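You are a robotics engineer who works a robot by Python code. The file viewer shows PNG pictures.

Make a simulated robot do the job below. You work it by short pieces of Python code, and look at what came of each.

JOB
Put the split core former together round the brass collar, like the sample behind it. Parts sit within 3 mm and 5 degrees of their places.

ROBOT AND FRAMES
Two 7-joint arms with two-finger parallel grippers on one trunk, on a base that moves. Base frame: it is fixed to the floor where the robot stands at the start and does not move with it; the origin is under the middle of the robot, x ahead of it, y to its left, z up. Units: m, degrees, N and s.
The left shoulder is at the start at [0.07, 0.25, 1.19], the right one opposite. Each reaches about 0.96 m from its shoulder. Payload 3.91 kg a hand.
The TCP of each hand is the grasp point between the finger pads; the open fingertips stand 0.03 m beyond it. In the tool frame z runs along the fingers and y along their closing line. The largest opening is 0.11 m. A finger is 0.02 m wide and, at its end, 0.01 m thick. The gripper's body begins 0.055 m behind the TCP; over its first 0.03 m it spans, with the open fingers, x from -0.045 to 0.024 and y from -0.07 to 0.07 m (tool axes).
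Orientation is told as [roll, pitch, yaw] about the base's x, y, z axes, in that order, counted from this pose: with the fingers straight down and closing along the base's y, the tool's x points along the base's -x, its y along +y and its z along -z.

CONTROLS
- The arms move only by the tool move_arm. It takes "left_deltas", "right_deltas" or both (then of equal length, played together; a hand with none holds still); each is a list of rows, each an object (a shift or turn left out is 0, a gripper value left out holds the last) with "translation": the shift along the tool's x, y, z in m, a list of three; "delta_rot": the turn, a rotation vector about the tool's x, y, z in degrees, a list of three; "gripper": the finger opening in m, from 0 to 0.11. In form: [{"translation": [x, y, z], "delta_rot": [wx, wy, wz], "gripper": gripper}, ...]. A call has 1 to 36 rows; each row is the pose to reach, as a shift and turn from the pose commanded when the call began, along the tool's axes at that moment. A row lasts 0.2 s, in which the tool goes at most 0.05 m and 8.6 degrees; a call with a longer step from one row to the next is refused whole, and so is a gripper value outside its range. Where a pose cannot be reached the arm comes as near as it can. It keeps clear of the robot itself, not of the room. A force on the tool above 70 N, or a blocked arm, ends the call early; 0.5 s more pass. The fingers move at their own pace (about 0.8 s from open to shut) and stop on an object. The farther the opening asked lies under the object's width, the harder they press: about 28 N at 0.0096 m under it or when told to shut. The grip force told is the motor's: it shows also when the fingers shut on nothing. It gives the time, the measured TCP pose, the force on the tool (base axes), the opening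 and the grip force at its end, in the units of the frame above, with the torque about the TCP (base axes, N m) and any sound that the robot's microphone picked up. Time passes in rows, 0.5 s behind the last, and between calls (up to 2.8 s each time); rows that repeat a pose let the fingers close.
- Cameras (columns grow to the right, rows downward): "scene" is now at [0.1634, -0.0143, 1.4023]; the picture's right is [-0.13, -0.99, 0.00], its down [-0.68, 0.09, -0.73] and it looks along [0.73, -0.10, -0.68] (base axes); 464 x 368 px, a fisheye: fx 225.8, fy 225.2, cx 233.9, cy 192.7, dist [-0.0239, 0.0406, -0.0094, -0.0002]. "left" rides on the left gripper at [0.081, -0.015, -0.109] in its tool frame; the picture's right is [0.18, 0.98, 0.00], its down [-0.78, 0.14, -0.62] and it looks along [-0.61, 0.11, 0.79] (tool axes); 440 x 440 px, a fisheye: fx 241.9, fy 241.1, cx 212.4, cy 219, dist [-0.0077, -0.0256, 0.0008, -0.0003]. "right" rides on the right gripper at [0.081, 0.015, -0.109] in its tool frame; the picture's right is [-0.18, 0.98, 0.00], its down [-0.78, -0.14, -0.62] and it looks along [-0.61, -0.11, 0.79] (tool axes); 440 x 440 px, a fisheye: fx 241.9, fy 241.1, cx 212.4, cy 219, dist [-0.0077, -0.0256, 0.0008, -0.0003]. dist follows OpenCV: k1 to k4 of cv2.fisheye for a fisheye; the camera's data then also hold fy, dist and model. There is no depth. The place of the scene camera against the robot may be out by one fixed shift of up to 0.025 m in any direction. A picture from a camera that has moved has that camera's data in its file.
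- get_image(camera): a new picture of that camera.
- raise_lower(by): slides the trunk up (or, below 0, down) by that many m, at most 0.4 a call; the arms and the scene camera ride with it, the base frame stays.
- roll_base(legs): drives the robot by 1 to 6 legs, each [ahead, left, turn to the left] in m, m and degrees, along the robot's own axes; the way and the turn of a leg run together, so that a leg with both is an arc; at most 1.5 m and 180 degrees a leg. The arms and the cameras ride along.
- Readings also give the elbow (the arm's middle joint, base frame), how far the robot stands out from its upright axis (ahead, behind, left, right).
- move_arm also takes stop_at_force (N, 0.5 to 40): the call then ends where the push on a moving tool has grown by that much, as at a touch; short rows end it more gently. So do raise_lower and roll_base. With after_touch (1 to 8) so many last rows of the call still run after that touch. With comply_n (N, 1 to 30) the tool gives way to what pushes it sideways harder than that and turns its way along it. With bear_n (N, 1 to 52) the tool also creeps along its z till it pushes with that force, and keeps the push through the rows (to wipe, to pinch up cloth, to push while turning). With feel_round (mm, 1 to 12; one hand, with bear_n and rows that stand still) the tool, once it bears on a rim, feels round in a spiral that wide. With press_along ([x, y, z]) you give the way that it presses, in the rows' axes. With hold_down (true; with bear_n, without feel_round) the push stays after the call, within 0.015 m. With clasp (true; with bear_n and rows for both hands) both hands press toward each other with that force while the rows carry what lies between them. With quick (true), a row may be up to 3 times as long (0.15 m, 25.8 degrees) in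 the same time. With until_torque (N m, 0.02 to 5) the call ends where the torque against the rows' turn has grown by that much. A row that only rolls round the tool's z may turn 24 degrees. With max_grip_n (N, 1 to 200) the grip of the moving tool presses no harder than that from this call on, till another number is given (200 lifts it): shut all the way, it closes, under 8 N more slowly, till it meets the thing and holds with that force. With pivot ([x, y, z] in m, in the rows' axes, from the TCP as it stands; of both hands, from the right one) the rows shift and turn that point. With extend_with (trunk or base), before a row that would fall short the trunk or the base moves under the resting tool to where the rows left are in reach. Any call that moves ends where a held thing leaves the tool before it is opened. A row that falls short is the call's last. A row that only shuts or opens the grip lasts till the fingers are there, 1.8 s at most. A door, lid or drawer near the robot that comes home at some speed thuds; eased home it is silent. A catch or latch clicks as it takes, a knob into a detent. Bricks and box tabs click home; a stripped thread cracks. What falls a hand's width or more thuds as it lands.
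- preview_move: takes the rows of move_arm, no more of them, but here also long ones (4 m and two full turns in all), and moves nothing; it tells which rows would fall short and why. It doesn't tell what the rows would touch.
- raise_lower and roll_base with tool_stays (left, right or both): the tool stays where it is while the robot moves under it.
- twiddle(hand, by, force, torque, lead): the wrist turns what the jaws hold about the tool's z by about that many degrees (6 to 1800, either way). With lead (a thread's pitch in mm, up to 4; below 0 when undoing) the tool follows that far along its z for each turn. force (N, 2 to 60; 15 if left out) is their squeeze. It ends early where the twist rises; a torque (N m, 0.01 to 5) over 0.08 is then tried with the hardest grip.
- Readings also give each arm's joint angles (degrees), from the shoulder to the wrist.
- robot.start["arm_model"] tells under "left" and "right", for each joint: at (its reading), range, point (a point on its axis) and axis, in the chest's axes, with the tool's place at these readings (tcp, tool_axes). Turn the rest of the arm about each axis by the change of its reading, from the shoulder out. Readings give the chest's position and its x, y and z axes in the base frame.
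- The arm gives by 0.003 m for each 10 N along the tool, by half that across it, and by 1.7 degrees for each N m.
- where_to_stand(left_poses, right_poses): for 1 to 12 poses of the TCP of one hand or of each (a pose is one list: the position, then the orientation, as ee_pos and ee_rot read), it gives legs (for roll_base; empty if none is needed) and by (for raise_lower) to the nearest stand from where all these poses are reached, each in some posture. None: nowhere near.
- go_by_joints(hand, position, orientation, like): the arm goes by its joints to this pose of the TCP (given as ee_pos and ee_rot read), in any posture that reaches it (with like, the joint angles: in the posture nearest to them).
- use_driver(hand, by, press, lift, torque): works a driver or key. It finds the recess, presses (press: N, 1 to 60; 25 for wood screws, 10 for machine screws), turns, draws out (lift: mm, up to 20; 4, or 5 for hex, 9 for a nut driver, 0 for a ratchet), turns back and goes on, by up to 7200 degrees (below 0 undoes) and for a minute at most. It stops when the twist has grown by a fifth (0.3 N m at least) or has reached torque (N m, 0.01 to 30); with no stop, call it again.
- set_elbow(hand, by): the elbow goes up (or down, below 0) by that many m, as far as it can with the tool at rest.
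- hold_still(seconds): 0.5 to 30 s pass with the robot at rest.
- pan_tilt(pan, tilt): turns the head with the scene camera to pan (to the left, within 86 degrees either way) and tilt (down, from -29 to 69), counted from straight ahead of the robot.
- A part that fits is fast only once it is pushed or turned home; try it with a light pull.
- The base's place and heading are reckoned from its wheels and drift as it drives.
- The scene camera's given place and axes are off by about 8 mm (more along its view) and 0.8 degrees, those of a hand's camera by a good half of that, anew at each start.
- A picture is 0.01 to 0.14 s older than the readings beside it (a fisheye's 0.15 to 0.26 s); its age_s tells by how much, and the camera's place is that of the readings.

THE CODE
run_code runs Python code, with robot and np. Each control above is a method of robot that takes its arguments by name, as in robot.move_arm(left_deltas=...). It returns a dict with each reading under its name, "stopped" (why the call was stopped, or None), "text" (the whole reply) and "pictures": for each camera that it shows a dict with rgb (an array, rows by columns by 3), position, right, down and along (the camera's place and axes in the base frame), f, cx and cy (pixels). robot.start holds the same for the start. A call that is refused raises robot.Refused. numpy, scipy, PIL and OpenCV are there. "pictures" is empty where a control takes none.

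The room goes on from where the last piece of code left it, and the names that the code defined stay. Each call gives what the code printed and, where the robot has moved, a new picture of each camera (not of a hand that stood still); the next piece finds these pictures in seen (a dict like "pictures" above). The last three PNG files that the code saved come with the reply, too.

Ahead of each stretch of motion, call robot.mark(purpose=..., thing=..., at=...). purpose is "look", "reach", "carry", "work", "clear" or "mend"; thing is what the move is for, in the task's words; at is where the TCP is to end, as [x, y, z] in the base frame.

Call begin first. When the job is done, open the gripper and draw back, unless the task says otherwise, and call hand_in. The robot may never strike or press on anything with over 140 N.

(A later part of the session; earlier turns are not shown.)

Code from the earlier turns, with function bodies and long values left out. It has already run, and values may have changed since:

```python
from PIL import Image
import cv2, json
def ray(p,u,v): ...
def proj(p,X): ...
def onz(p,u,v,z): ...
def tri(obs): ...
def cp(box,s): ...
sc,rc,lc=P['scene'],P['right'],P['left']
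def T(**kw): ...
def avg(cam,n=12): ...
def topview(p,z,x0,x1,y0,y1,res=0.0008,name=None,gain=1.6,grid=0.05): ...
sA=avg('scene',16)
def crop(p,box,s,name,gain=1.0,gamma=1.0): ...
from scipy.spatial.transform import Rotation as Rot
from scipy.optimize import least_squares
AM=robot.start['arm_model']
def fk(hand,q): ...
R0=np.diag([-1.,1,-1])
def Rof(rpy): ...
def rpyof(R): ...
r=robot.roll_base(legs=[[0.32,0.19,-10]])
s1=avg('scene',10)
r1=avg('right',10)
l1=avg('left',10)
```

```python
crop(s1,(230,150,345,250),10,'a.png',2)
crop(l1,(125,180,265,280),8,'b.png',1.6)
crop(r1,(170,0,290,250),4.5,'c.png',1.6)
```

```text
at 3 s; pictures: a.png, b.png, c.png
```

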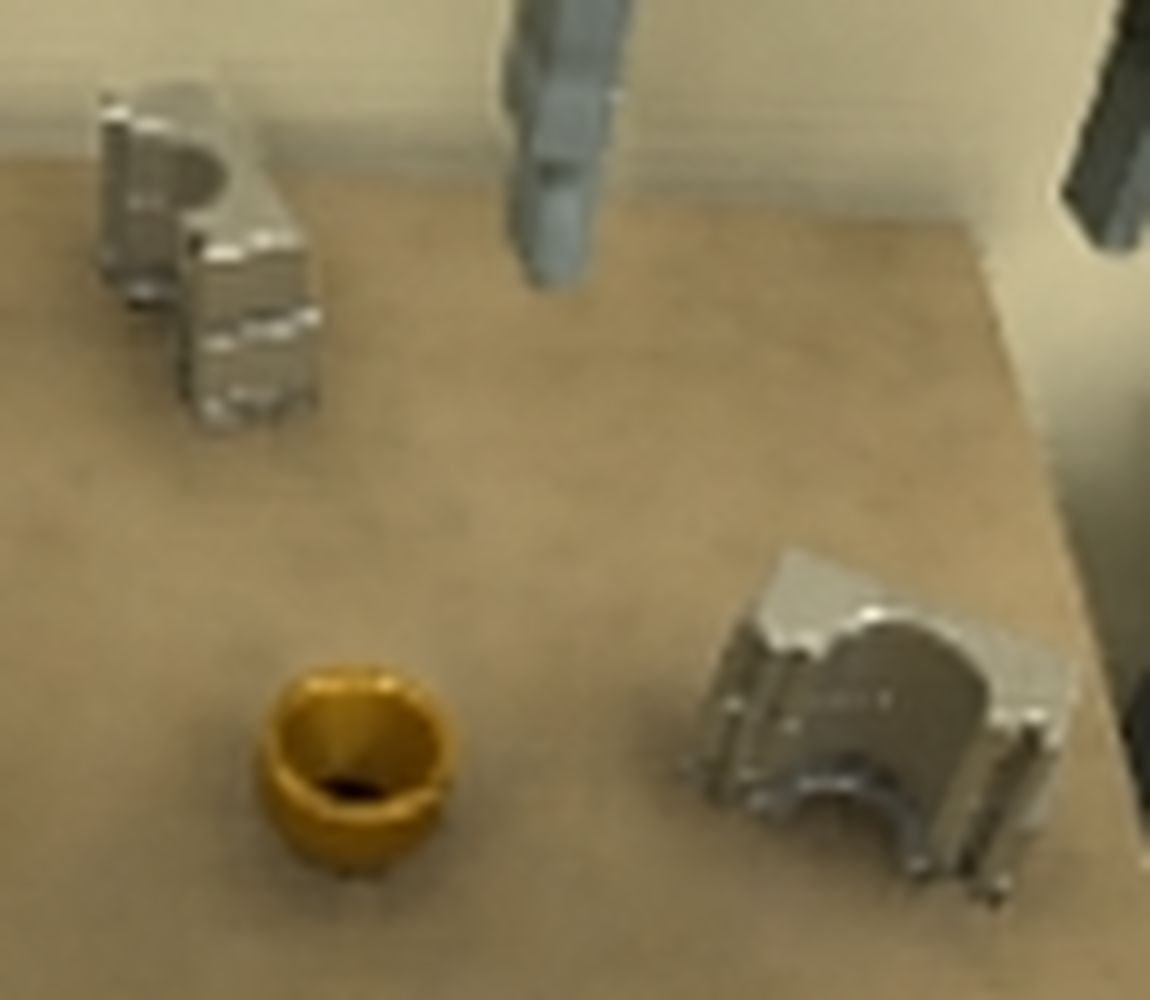

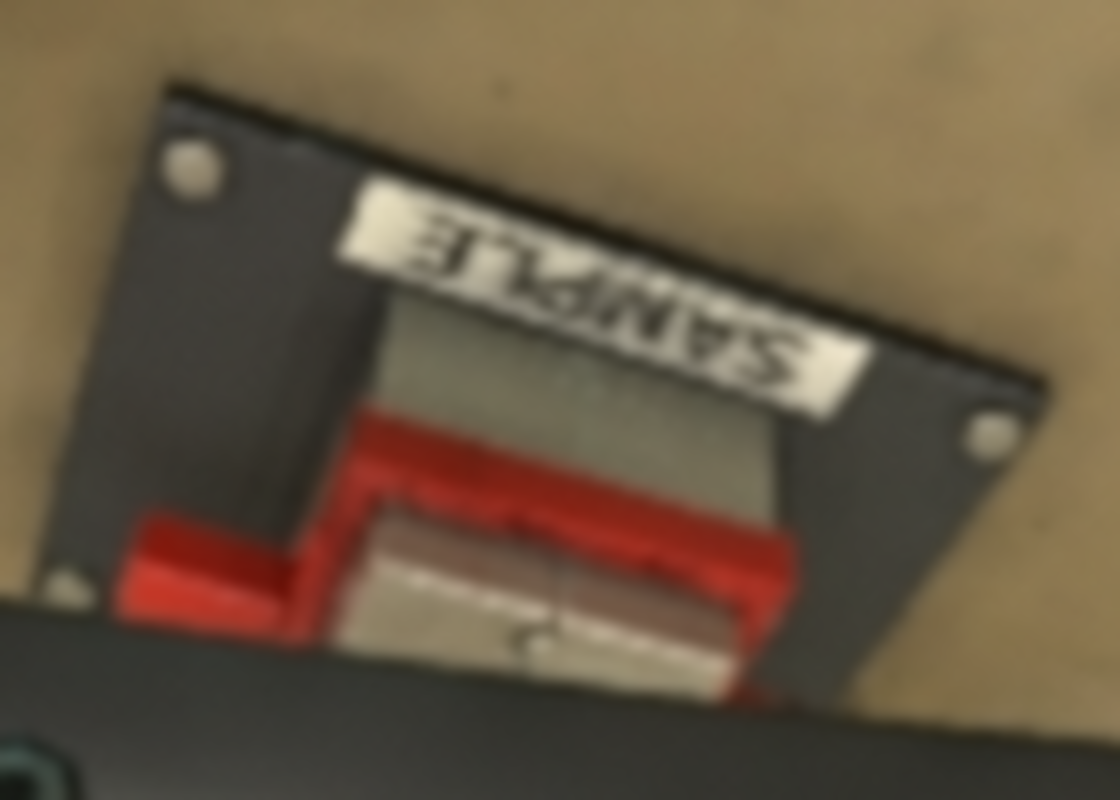

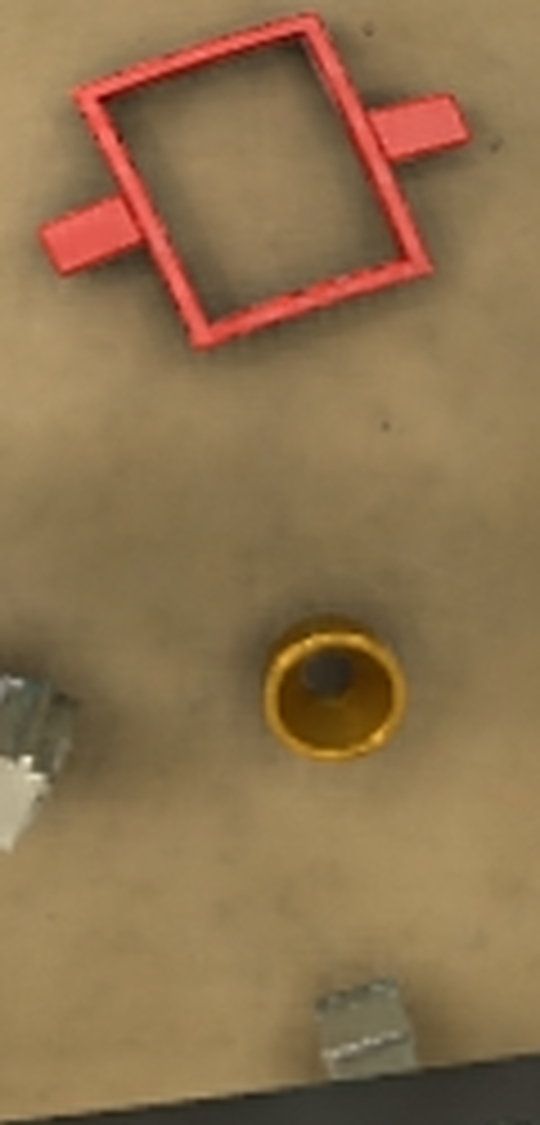

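```python
crop(s1,(130,240,235,320),11,'a.png',2)
crop(r1,(300,15,410,130),9,'b.png',1.6)
crop(l1,(60,0,255,145),6,'c.png',1.6)
```

```text
at 3 s; pictures: a.png, b.png, c.png
```

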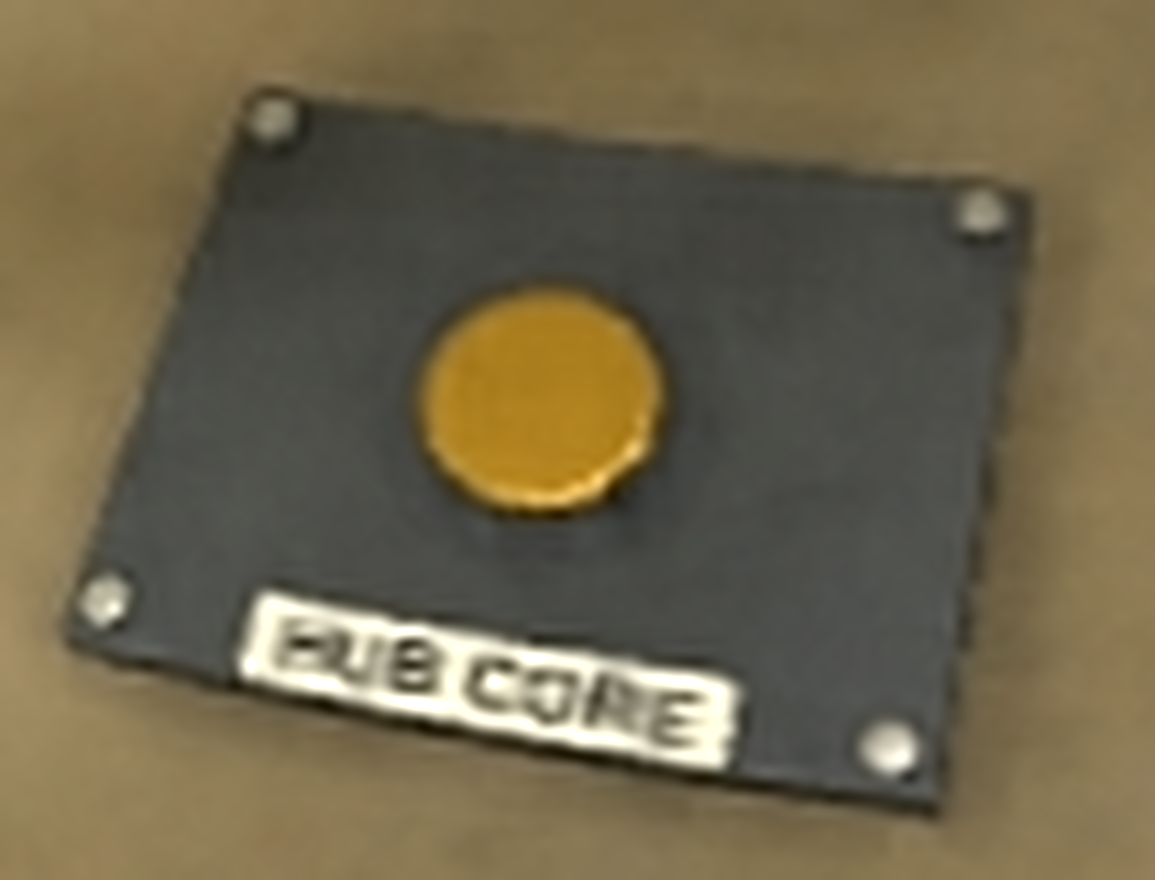

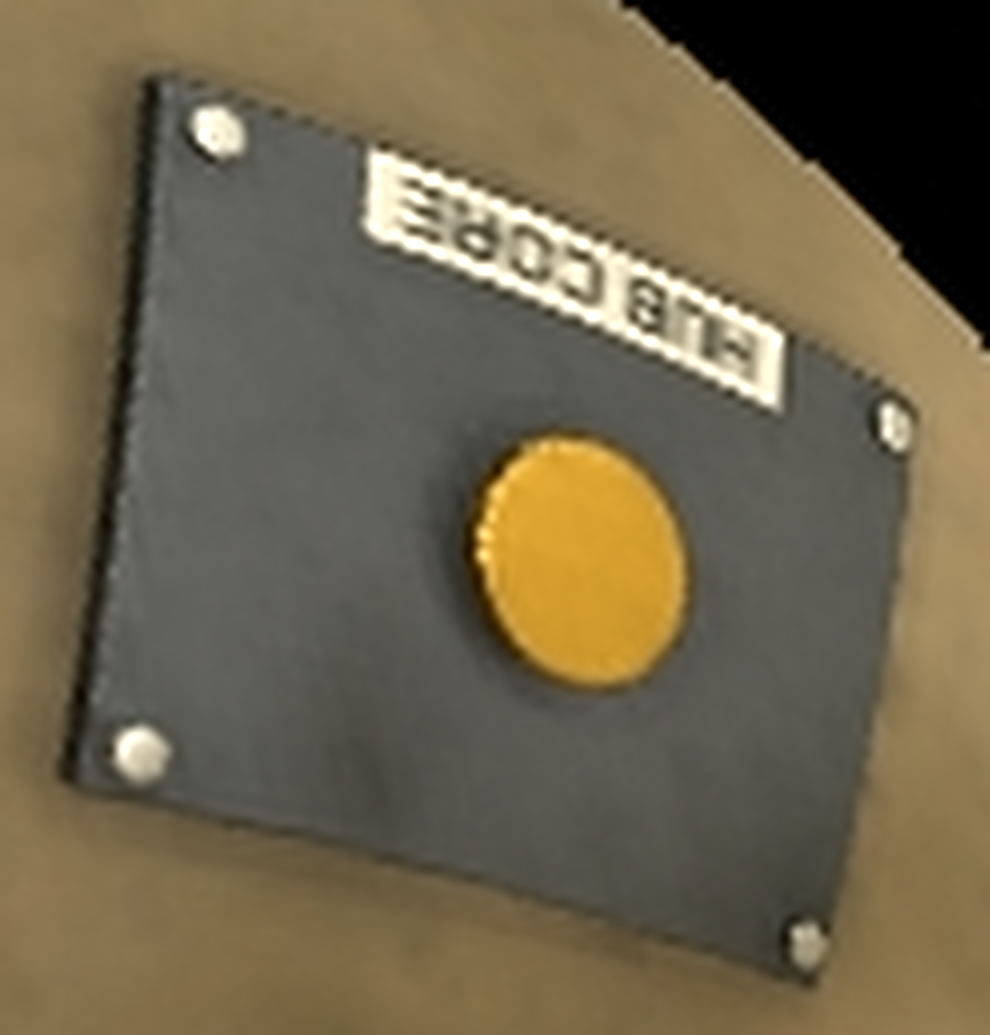

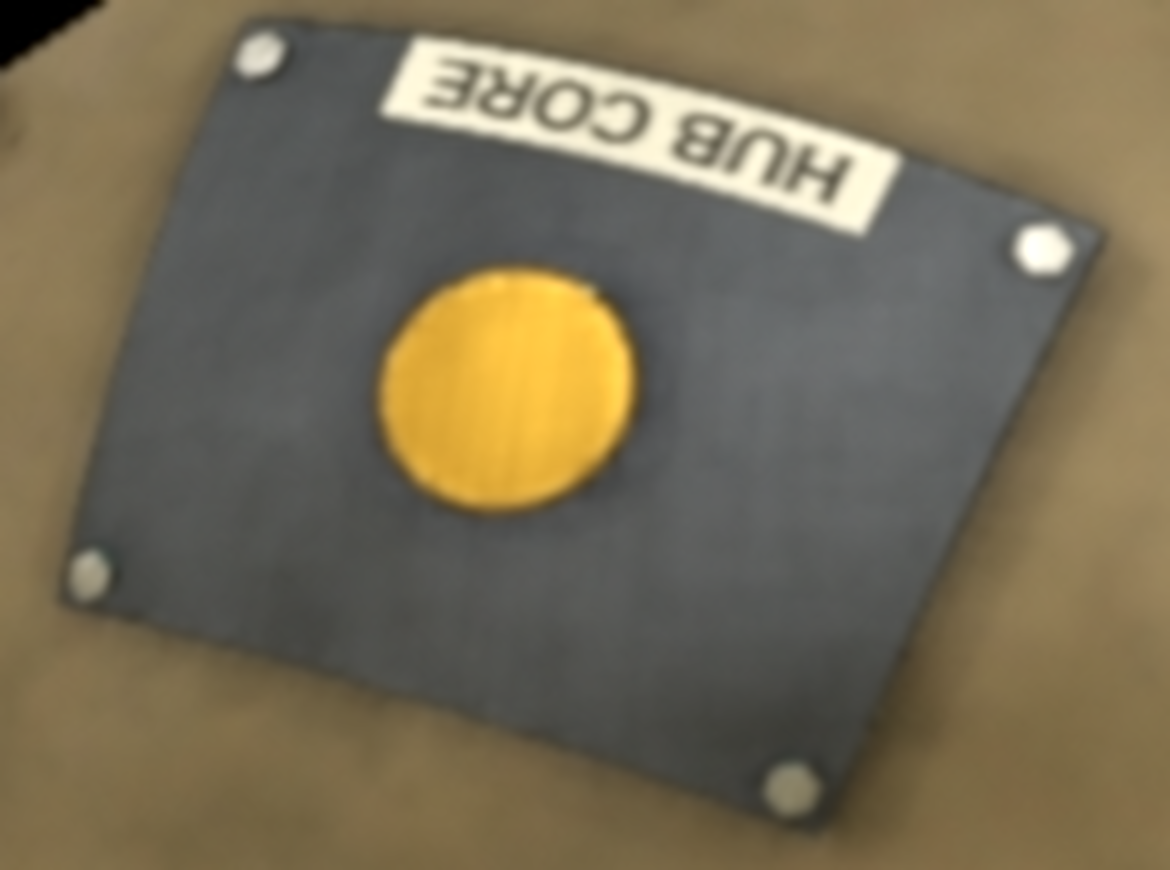

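```python
crop(s1,(243,262,318,327),14,'a.png',2)
crop(r1,(172,0,282,85),10,'b.png',1.3)
crop(l1,(0,10,70,270),4.5,'c.png',1.6)
```

```text
at 3 s; pictures: a.png, b.png, c.png
```

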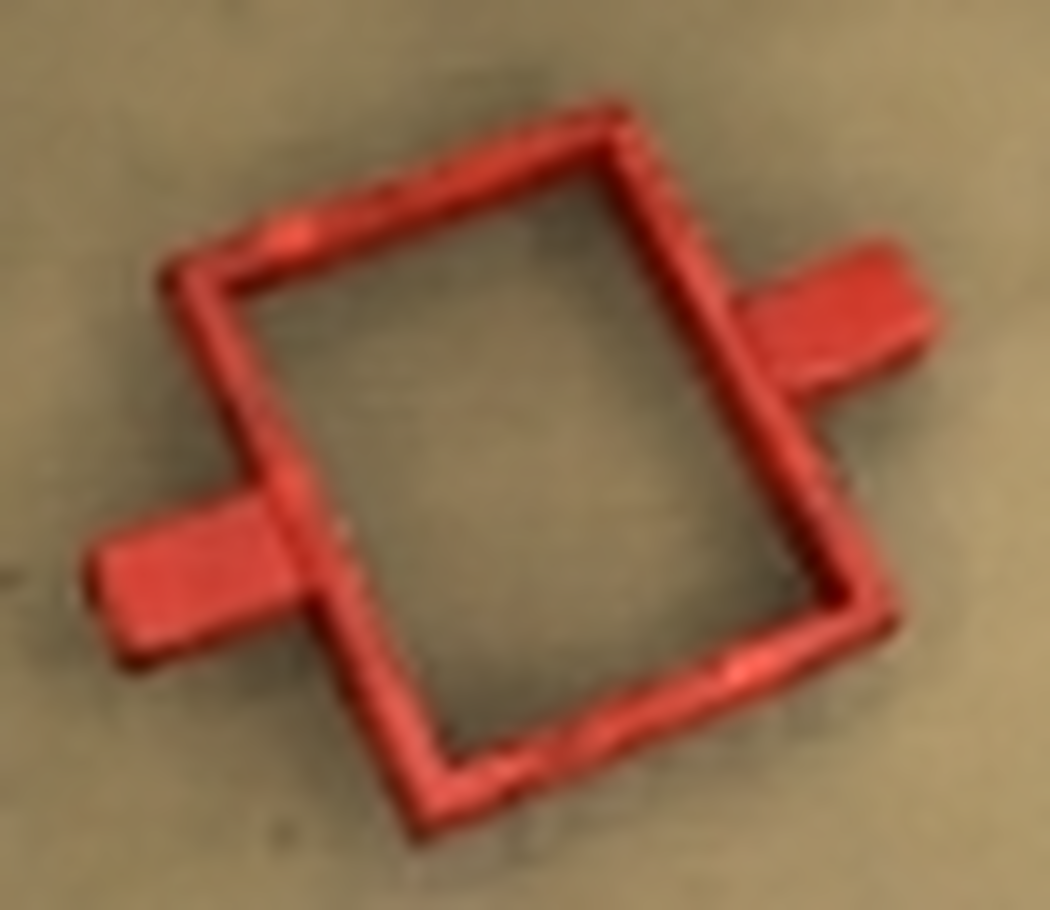

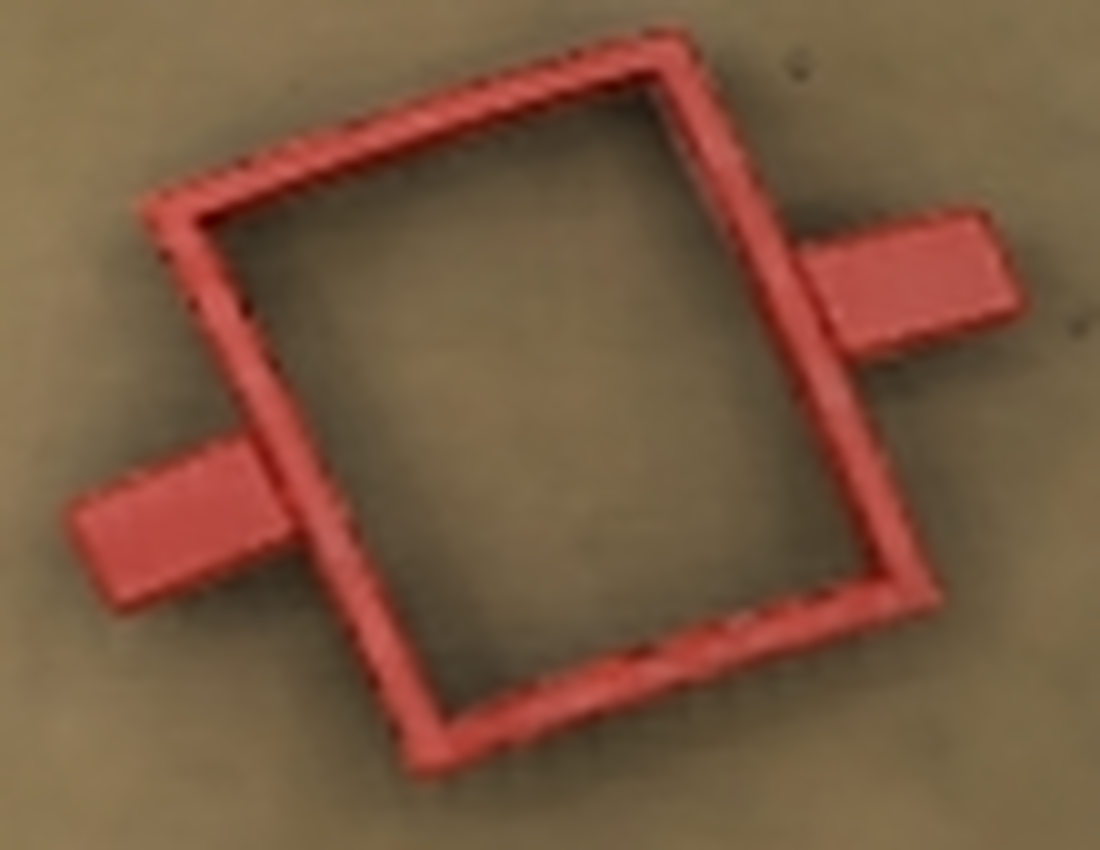

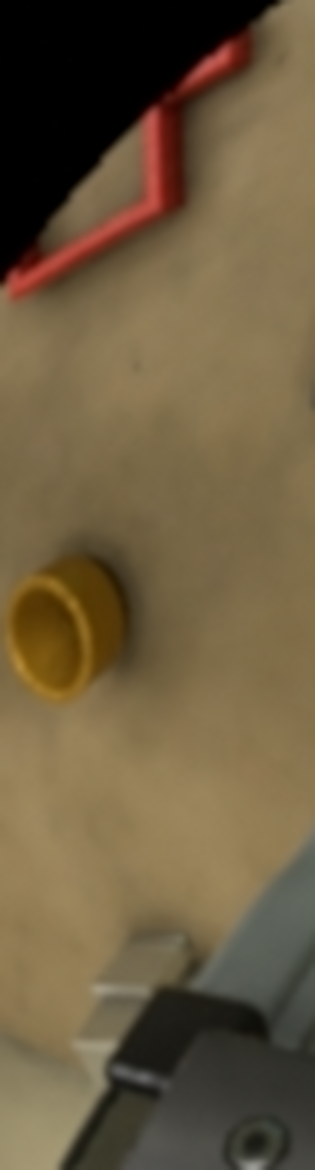

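```python
VIEWS={'s0':(sc,'scene',0),'r0':(rc,'right',0),'l0':(lc,'left',0),'s1':(s1,'scene',1),'r1':(r1,'right',1),'l1':(l1,'left',1)}
OBS=[]
def add(view,box,s,sig=0.4,**pts):
    f=cp(box,s)
    for k,v in pts.items(): OBS.append((view,k,*f(*v),sig))
add('s1',(130,240),11,pFL=(273,118),pFR=(982,211),pNL=(104,600),pNR=(889,747),disc=(543,400),lFL=(259,592),lFR=(740,685),lNL=(240,675),lNR=(728,770))
add('r1',(300,15),9,pNR=(217,131),pNL=(895,425),pFR=(142,753),pFL=(807,943),disc=(583,560),lNR=(369,147),lFR=(363,234),lNL=(787,332),lFL=(779,412))
add('l1',(60,0),6,pNR=(259,55),pNL=(1043,249),pFR=(89,575),pFL=(792,788),disc=(507,389),lNR=(416,35),lFR=(379,113),lNL=(904,154),lFL=(863,237))
add('s1',(115,135),12,sNL=(128,903),sNR=(726,972),sFR=(853,622),sfun=(423,515))
add('r1',(345,160),9,sNR=(178,120),sNL=(617,207),sfun=(505,590))
add('l1',(125,180),8,sNR=(192,168),sNL=(991,434),sFR=(65,590))
add('s1',(230,150),10,fun=(359,745),ABL=(790,543),ABR=(1078,662))
add('r1',(170,0),4.5,fun=(335,696))
add('l1',(0,10),4.5,fun=(50,637),fFL=(160,207),fFR=(15,288))
add('r1',(110,125),13,ABR=(143,565),ABL=(812,836))
add('s1',(243,262),14,fFL=(195,277),fFR=(612,120),fNR=(873,605),fNL=(432,805),d1=(285,832),d2=(6,578))
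add('r1',(172,0),10,fNR=(167,212),fNL=(671,52),fFL=(912,588),fFR=(432,750),d1=(798,69),d2=(1078,326))
add('s0',(110,90),6,0.6,pNR=(395,740),pNL=(127,673),pFR=(500,573),disc=(310,612),fun=(750,468),sfun=(298,243),sNR=(375,413),sNL=(172,383))
add('r0',(170,120),4.5,0.5,pNR=(874,262),pNL=(1069,346),disc=(931,412),d1=(681,143))
add('l0',(0,130),4.5,0.5,pNR=(668,346),pNL=(1069,544),disc=(799,562),pFR=(550,553),d1=(408,137))
CAL={c:np.zeros(6) for c in ('scene','left','right')}
def fix(p,cam,cal=None,stand=None):
    c=CAL[cam] if cal is None else cal
    A=np.array([p['right'],p['down'],p['along']],float).T
    U,_,Vt=np.linalg.svd(A); A=U@Vt
    pos=np.array(p['position'])+A@c[:3]; A=A@Rot.from_rotvec(c[3:6]).as_matrix()
    if stand is not None:
        Rz=Rot.from_rotvec([0,0,stand[2]]).as_matrix(); pos=Rz@pos+np.array([stand[0],stand[1],0]); A=Rz@A
    q=dict(p); q.update(position=pos,right=A[:,0],down=A[:,1],along=A[:,2]); return q
EXTRA=[]
def bundle(verbose=True):
    global PT,ST0
    names=sorted({o[1] for o in OBS if sum(1 for x in OBS if x[1]==o[1])>1})
    X0=[tri([(fix(VIEWS[o[0]][0],VIEWS[o[0]][1]),o[2],o[3]) for o in OBS if o[1]==n])[0] for n in names]
    cams=['scene','left','right']; idx={n:i for i,n in enumerate(names)}
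    byv={v:[o for o in OBS if o[0]==v and o[1] in idx] for v in VIEWS}
    def res(x,detail=False):
        cal={c:x[6*i:6*i+6] for i,c in enumerate(cams)}; st=x[18:21]; X=x[21:].reshape(-1,3); out=[]; det={}
        for v,os_ in byv.items():
            if not os_: continue
            p,c,s=VIEWS[v]; q=fix(p,c,cal[c],st if s==0 else None)
            e=proj(q,X[[idx[o[1]] for o in os_]])-np.array([o[2:4] for o in os_])
            det[v]={o[1]:np.round(k,1).tolist() for o,k in zip(os_,e) if np.abs(k).max()>0.6}
            out.append((e/np.array([o[4] for o in os_])[:,None]).ravel())
        out+= [cal['scene']/np.array([.013]*3+[.009]*3),cal['left']/np.array([.003]*3+[.006]*3),cal['right']/np.array([.003]*3+[.006]*3),st/np.array([.01,.01,.01])]
        D={n:X[i] for n,i in idx.items()}
        for f in EXTRA: out.append(np.atleast_1d(f(D)))
        return det if detail else np.concatenate(out)
    x0=np.concatenate([CAL[c] for c in cams]+[np.zeros(3),np.ravel(X0)])
    s=least_squares(res,x0,x_scale=0.001,loss='soft_l1',f_scale=2)
    for i,c in enumerate(cams): CAL[c]=s.x[6*i:6*i+6]
    ST0=s.x[18:21]; PT={n:s.x[21+3*i:24+3*i] for n,i in idx.items()}
    cov=np.linalg.inv(s.jac.T@s.jac); sd=np.sqrt(np.diag(cov))
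    if verbose:
        print('cost',s.cost,len(s.fun)); print(CAL,ST0); print(res(s.x,True))
        for n,i in idx.items(): print(n,PT[n],sd[21+3*i:24+3*i])
def level(*ns): return lambda D: np.array([D[n][2]-np.mean([D[m][2] for m in ns]) for n in ns])/0.0003
EXTRA+=[level('pFL','pFR','pNL','pNR','sNL','sNR','sFR'),level('lFL','lFR','lNL','lNR'),level('fFL','fFR','fNL','fNR'),level('ABL','ABR'),level('d1','d2')]
bundle()
```

```text
cost 20.967094702539676 190
{'scene': array([-0.0102, -0.0061, -0.0215, -0.0056, -0.0065, -0.0049]), 'left': array([-0.0014, -0.0021,  0.003 , -0.0008, -0.0011,  0.0013]), 'right': array([ 0.0007,  0.0015, -0.0022, -0.0014,  0.0032,  0.0032])} [0.0029 0.0033 0.0015]
{'s0': {'pNL': [0.1, -1.0]}, 'r0': {}, 'l0': {}, 's1': {}, 'r1': {}, 'l1': {'fFL': [-0.4, -0.7], 'fFR': [0.6, 0.0]}}
ABL [ 0.8536 -0.2273  0.9376] [0.0044 0.0052 0.0072]
ABR [ 0.7794 -0.2941  0.9376] [0.0036 0.0063 0.0072]
d1 [0.5914 0.0206 0.8587] [0.0029 0.0027 0.0054]
d2 [0.6541 0.0507 0.8587] [0.0027 0.0026 0.0054]
disc [0.7647 0.1933 0.881 ] [0.0026 0.0027 0.0051]
fFL [0.697  0.0007 0.873 ] [0.0026 0.0027 0.0053]
fFR [ 0.6998 -0.088   0.8732] [0.0026 0.0033 0.0053]
fNL [ 0.5848 -0.0022  0.8731] [0.003  0.0028 0.0053]
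fNR [ 0.5878 -0.0919  0.8731] [0.003  0.0033 0.0053]
fun [ 0.8562 -0.0881  0.8907] [0.0033 0.0033 0.0053]
lFL [0.7338 0.2716 0.8713] [0.0026 0.0032 0.0052]
lFR [0.686  0.1623 0.8713] [0.0026 0.0026 0.0052]
lNL [0.7129 0.2804 0.8713] [0.0026 0.0032 0.0052]
lNR [0.6656 0.1709 0.8713] [0.0026 0.0026 0.0052]
pFL [0.8685 0.2528 0.8746] [0.0032 0.0031 0.0051]
pFR [0.7921 0.0756 0.8745] [0.0027 0.0025 0.0051]
pNL [0.7368 0.3104 0.8746] [0.0027 0.0035 0.0051]
pNR [0.6605 0.1329 0.8747] [0.0026 0.0025 0.0051]
sFR [1.1192 0.1153 0.8746] [0.0056 0.0031 0.0051]
sNL [1.0642 0.3493 0.8745] [0.0051 0.0041 0.0051]
sNR [0.9879 0.1727 0.8745] [0.0042 0.0029 0.0051]
sfun [1.0906 0.2304 0.972 ] [0.0059 0.0036 0.0049]
at 3 s; pictures: none, as the robot has not moved
```

```python
def V(name):
    p,c,s=VIEWS[name]; return fix(p,c,None,ST0 if s==0 else None)
def planeview(p,O,eu,ev,ru,rv,res=0.00015,gain=1.6,grid=0.01,name=None,lab=True):
    # picture: right = eu, up = ev
    us=np.arange(ru[0],ru[1],res); vs=np.arange(rv[1],rv[0],-res)
    Vv,Uu=np.meshgrid(vs,us,indexing='ij')
    X=np.array(O)+Uu[...,None]*np.array(eu)+Vv[...,None]*np.array(ev)
    uv=proj(p,X).astype(np.float32)
    im=cv2.remap(np.asarray(p['rgb'],np.float32),uv[...,0],uv[...,1],cv2.INTER_LANCZOS4)
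    im=np.clip(im*gain,0,255).astype(np.uint8).copy()
    if grid:
        for k in range(int(np.ceil(rv[0]/grid)),int(np.floor(rv[1]/grid))+1):
            r=int(round((rv[1]-k*grid)/res)); im[r:r+1,::6]=(0,255,255) if k else (255,0,255)
            if lab: cv2.putText(im,'%d'%round(k*grid*1000),(2,r-2),0,0.4,(0,255,255),1)
        for k in range(int(np.ceil(ru[0]/grid)),int(np.floor(ru[1]/grid))+1):
            c=int(round((k*grid-ru[0])/res)); im[::6,c:c+1]=(0,255,255) if k else (255,0,255)
            if lab: cv2.putText(im,'%d'%round(k*grid*1000),(c+2,12),0,0.4,(0,255,255),1)
    if name: Image.fromarray(im).save(name)
    return im
def dirv(a): return np.array([np.cos(np.radians(a)),np.sin(np.radians(a)),0])
Z=np.array([0,0,1.])
def save(name,*ims,axis=1):
    if axis==1:
        h=max(i.shape[0] for i in ims); ims=[np.pad(i,((0,h-i.shape[0]),(0,4),(0,0))) for i in ims]
    else:
        w=max(i.shape[1] for i in ims); ims=[np.pad(i,((0,4),(0,w-i.shape[1]),(0,0))) for i in ims]
    Image.fromarray(np.concatenate(ims,axis)).save(name)
d=PT['ABL']-PT['ABR']; aA=np.degrees(np.arctan2(d[1],d[0])); print(aA,np.linalg.norm(d))
OA=(PT['ABL']+PT['ABR'])/2
save('a.png',*[planeview(V(v),OA,dirv(aA),dirv(aA+90),(-.07,.07),(-.015,.06),gain=g) for v,g in (('r1',1.6),('s1',2))],axis=0)
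CS=(PT['sNL']+PT['sFR'])/2; YAW=-23.5
for z,n in ((0.95,'b.png'),(0.942,'c.png')):
  save(n,*[planeview(V(v),[CS[0],CS[1],z],dirv(YAW-90),dirv(YAW),(-.05,.05),(-.075,.075),res=0.00022,gain=g) for v,g in (('r1',1.6),('s1',2),('l1',1.6))])
```

```text
41.97388514835694 0.09984373871119157
at 3 s; pictures: a.png, b.png, c.png
```

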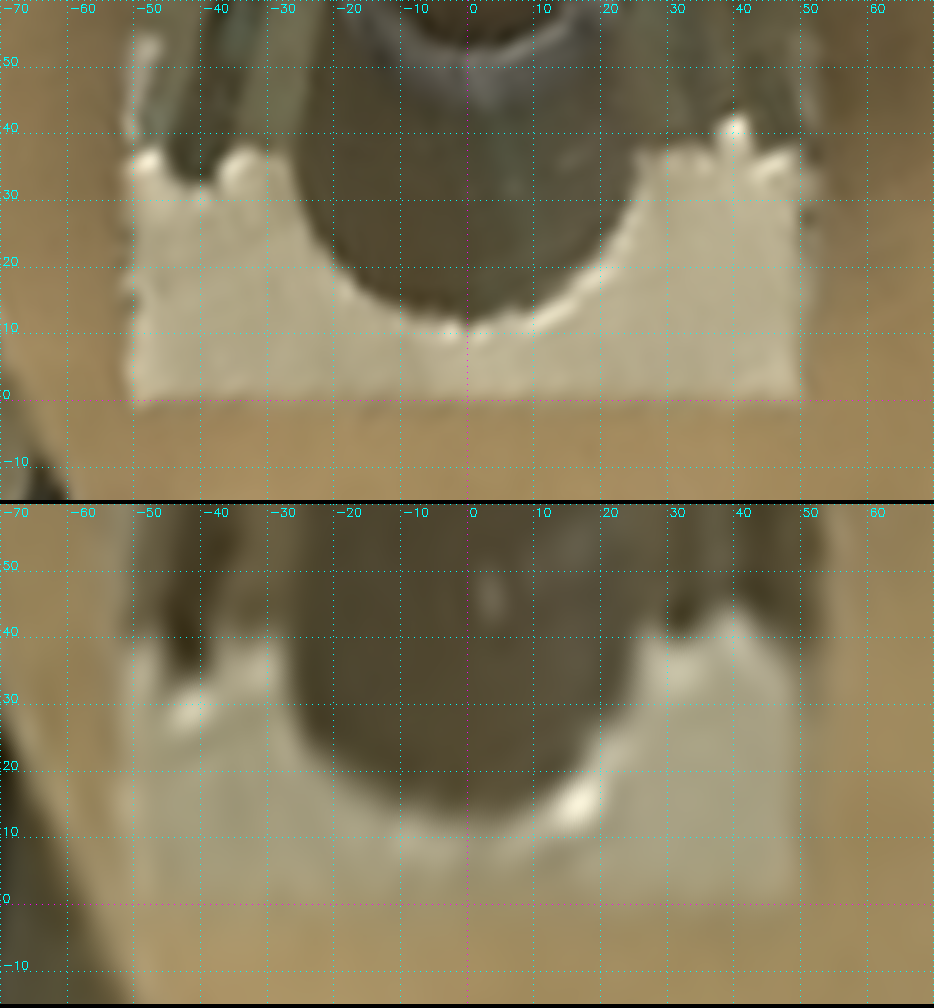

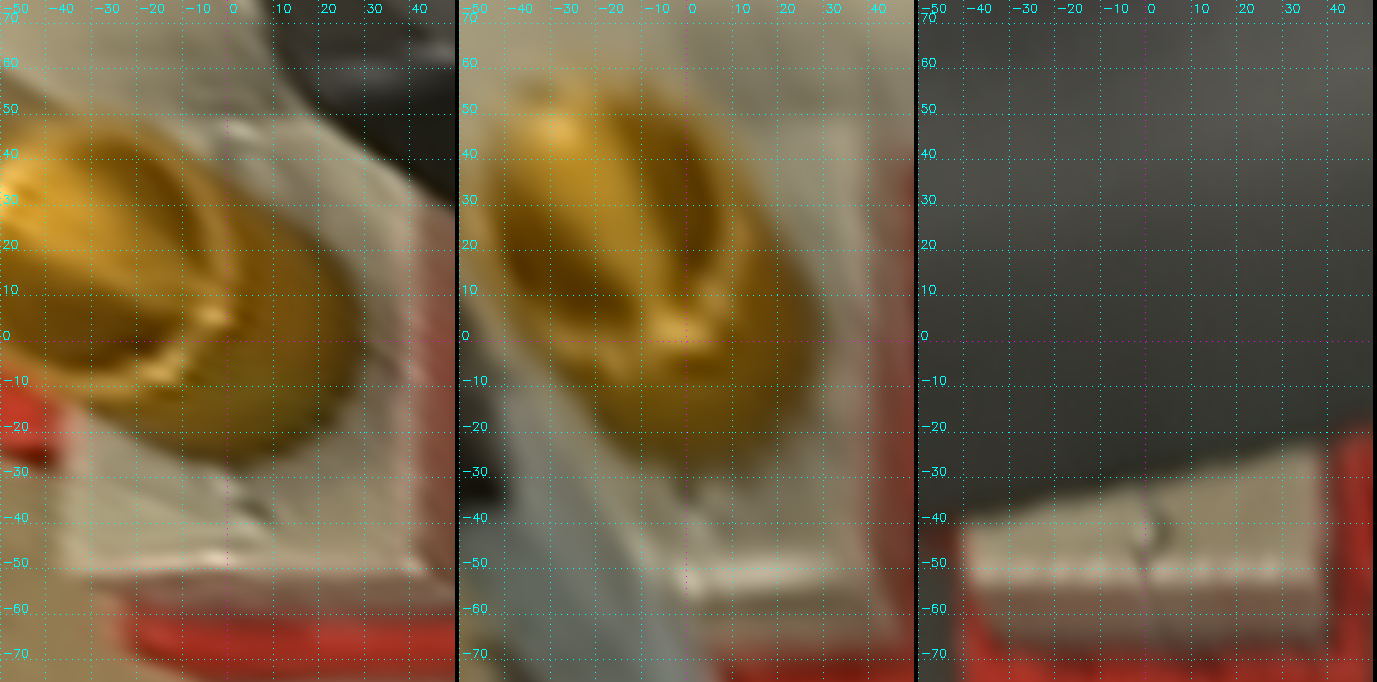

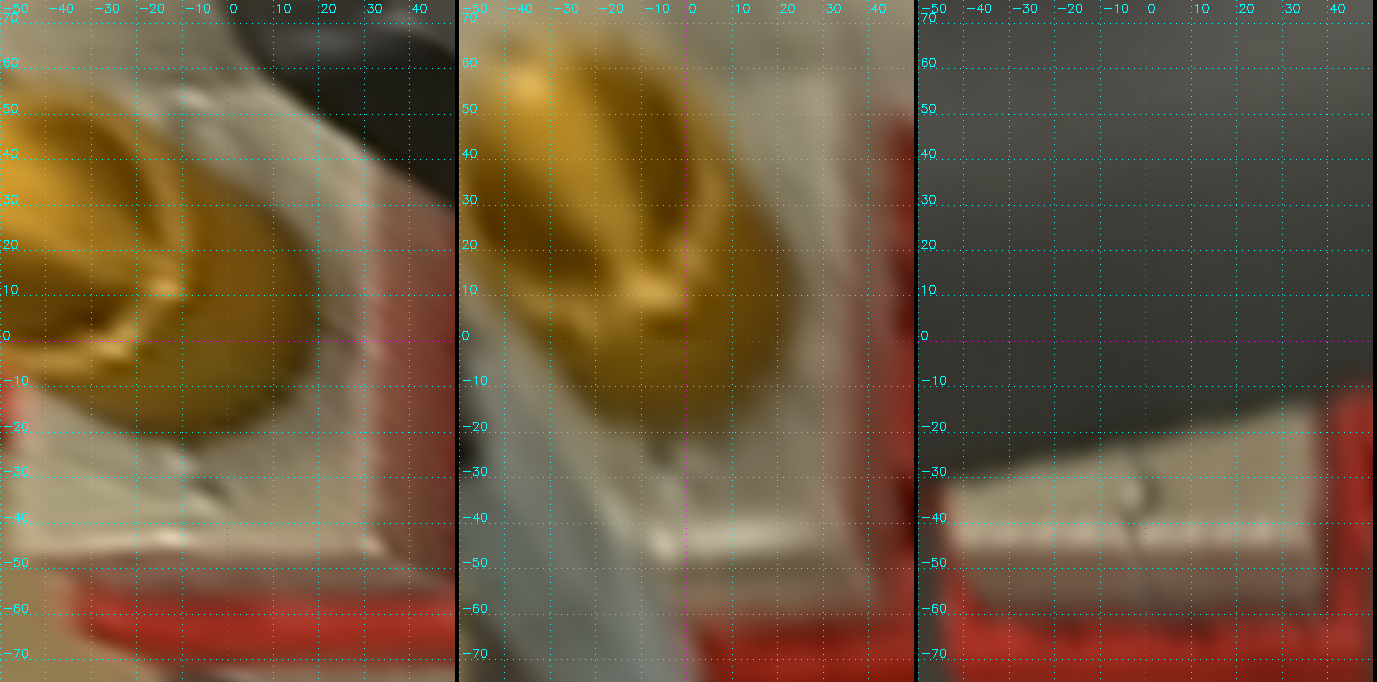

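```python
Fw=dirv(YAW); Lf=dirv(YAW+90)
O=np.array([CS[0],CS[1],0.871])-Fw*0.054
save('a.png',*[planeview(V(v),O,-Lf,Z,(-.06,.06),(-.015,.11),res=0.00025,gain=g) for v,g in (('r1',1.8),('s1',2.3),('l1',1.8))])
O=np.array([CS[0],CS[1],0.871])-Lf*0.0385
save('b.png',*[planeview(V(v),O,Fw,Z,(-.08,.08),(-.015,.11),res=0.00025,gain=g) for v,g in (('r1',1.8),('s1',2.3))])
O=np.array([OA[0],OA[1],0.859])+dirv(aA+90)*0.038
save('c.png',*[planeview(V(v),O,-dirv(aA),Z,(-.07,.07),(-.015,.09),res=0.00022,gain=g) for v,g in (('r1',1.8),('s1',2.3))])
```

```text
at 3 s; pictures: a.png, b.png, c.png
```

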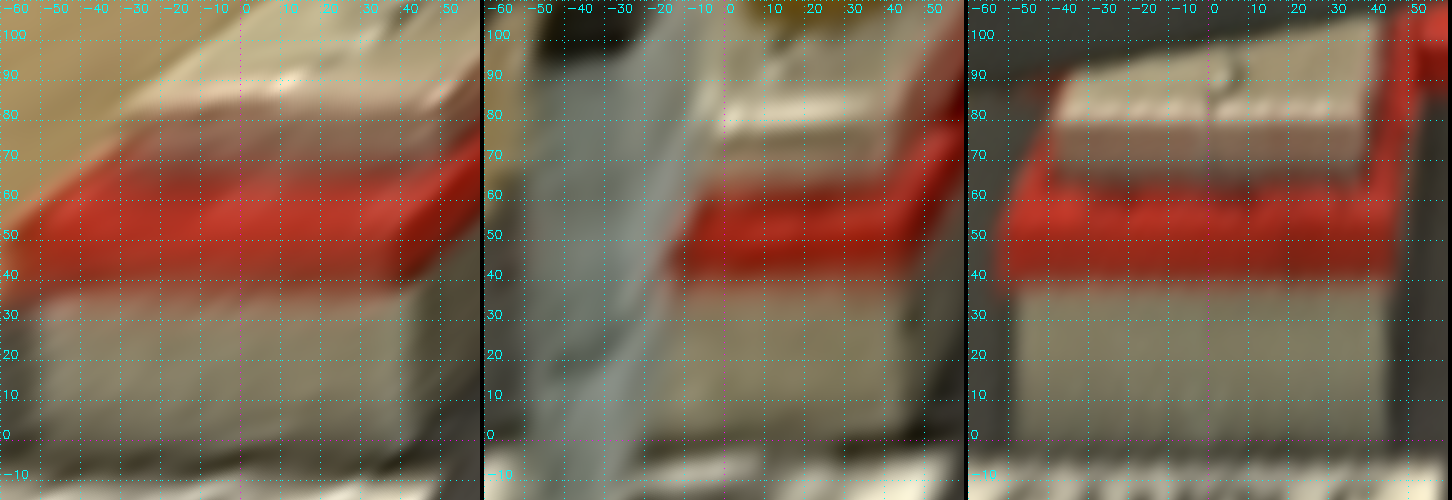

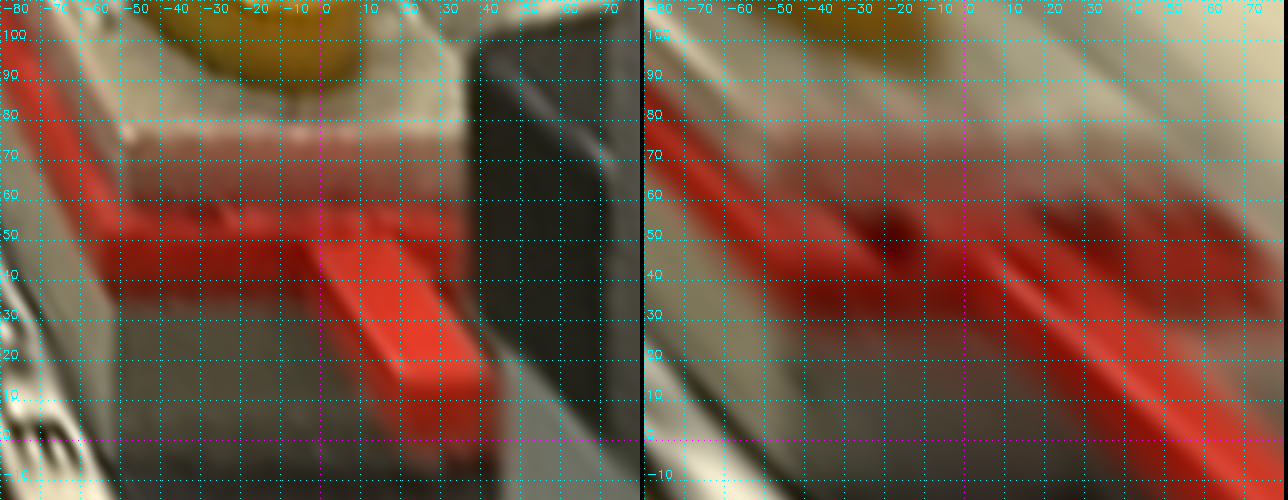

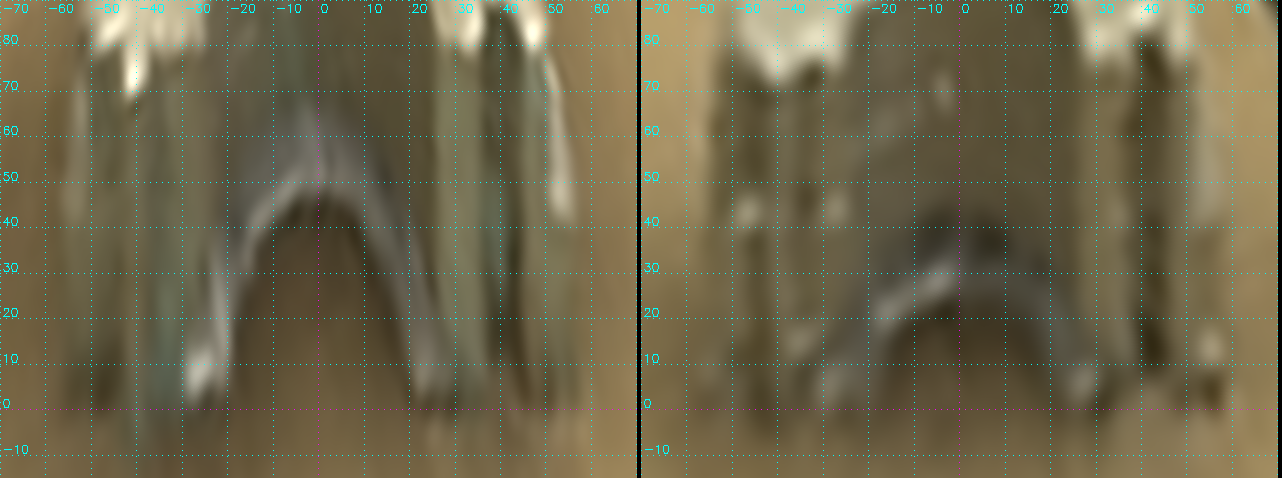

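```python
C=(PT['pFL']+PT['pFR']+PT['pNL']+PT['pNR'])/4
save('a.png',*[planeview(V(v),[C[0],C[1],PT['disc'][2]],-Lf,Fw,(-.04,.04),(-.04,.04),res=0.0002,gain=g) for v,g in (('r1',1.5),('s1',2),('l1',1.5))])
OB=onz(V('s1'),*cp((230,150),10)(260,170),0.9376); print(OB)
planeview(V('s1'),OB,-dirv(90),dirv(0),(-.06,.06),(-.08,.08),res=0.0002,gain=2,name='b.png')
def overlay(p,box,s,lines,gain=1.6,name=None,col=(0,255,0)):
    a=crop(p,box,s,None,gain).copy()
    for L in lines:
        L=np.array(L,float)
        if len(L)>1:
            L=np.concatenate([np.linspace(L[i],L[i+1],6) for i in range(len(L)-1)])
        uv=(proj(p,L)-np.array(box[:2])+.5)*s-.5
        if len(L)==1: cv2.circle(a,tuple(np.round(uv[0]).astype(int)),3,col,1)
        else: cv2.polylines(a,[np.round(uv*16).astype(np.int32)],False,col,1,cv2.LINE_AA,4)
    if name: Image.fromarray(a).save(name)
    return a
def pose(r,h='right'): return np.array(r[h+'_ee_pos']),Rof(r[h+'_ee_rot'])
def fingerlines(r,h='right',w=None):
    p,R=pose(r,h); w=r[h+'_gripper_width'] if w is None else w; out=[]
    for sg in (1,-1):
        y=sg*w/2
        out.append([p+R@np.array(v) for v in ([.01,y,-.03],[.01,y,.03],[-.01,y,.03],[-.01,y,-.03])])
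        out.append([p+R@np.array(v) for v in ([0,y,.03],[0,y,0])])
    return out
R1=r
save('c.png',overlay(V('r1'),(70,165,150,260),8,fingerlines(R1)),overlay(V('r1'),(280,140,360,235),8,fingerlines(R1)))
```

```text
[ 1.0785 -0.1396  0.9376]
at 3 s; pictures: a.png, b.png, c.png
```

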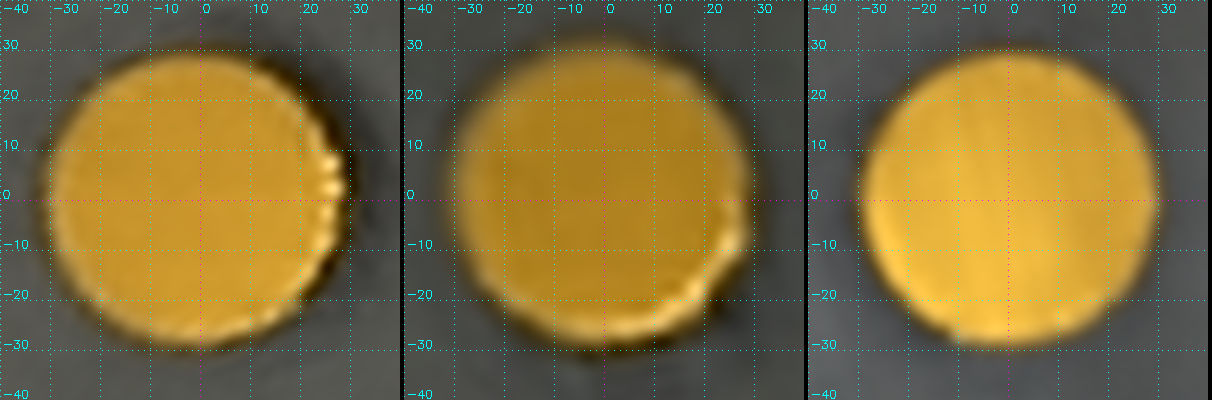

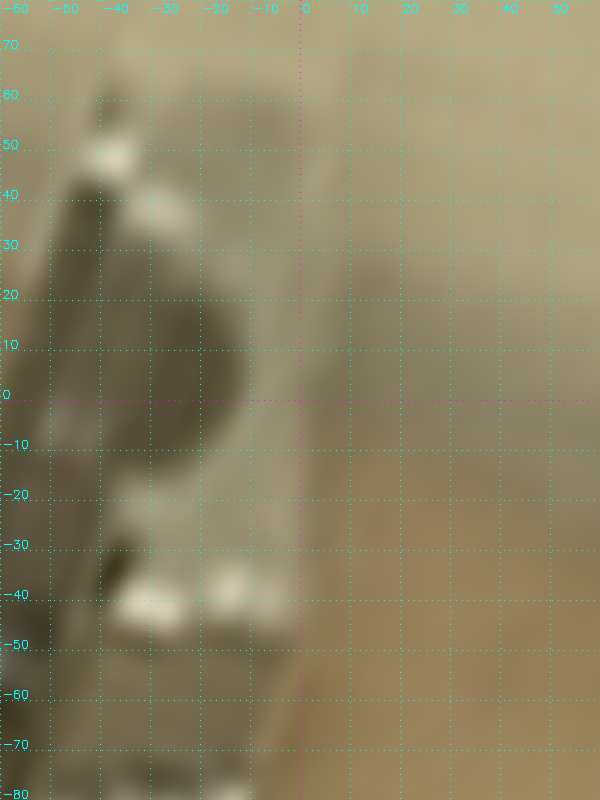

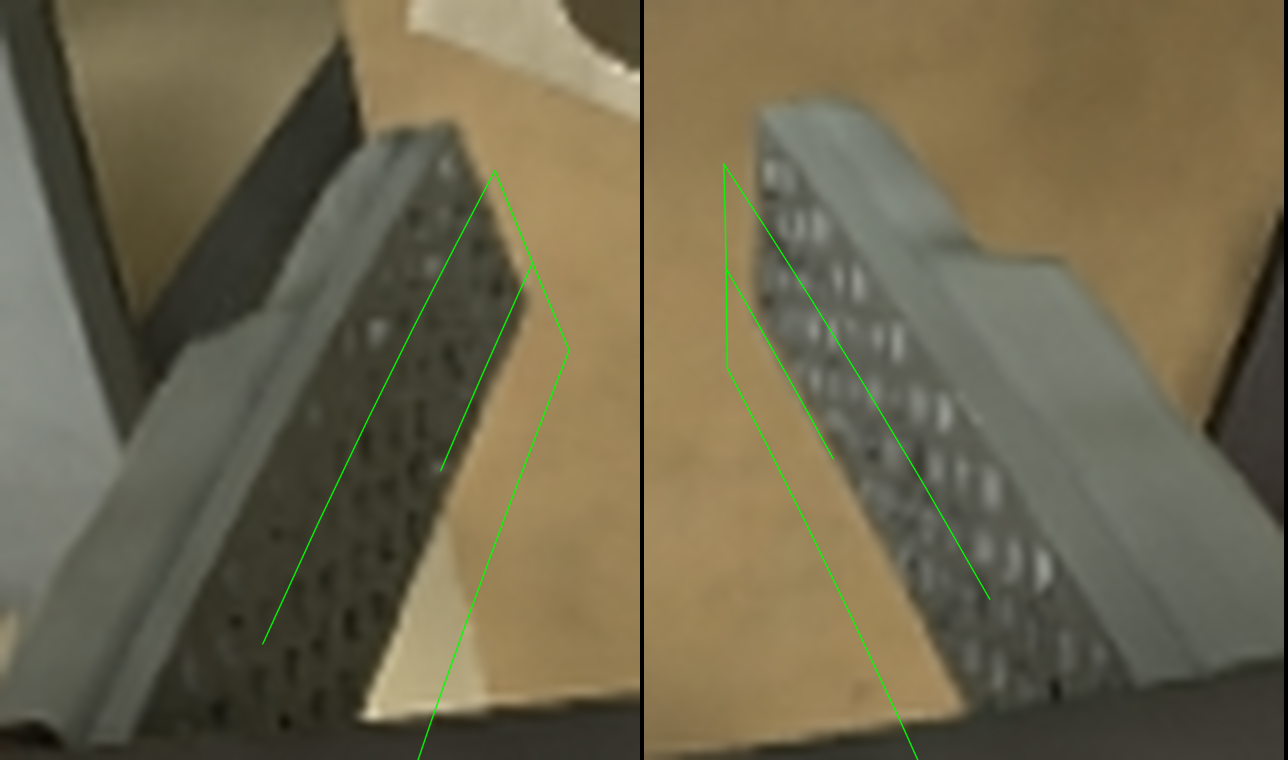

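```python
save('a.png',overlay(V('l1'),(60,145,140,240),8,fingerlines(R1,'left')),overlay(V('l1'),(275,175,355,270),8,fingerlines(R1,'left')))
save('b.png',overlay(V('s1'),(270,110,375,190),12,fingerlines(R1,'right'),gain=2))
save('c.png',overlay(V('s1'),(65,160,155,225),12,fingerlines(R1,'left'),gain=2))
for h,p in (('right',r1),('left',l1)):
    t,Rm=pose(R1,h); print(h,Rm.T@(p['position']-t),Rm.T@p['along'])
```

```text
right [ 0.0806  0.0151 -0.1102] [-0.6061 -0.1125  0.7874]
left [ 0.0791 -0.0157 -0.1073] [-0.6057  0.1125  0.7877]
at 3 s; pictures: a.png, b.png, c.png
```

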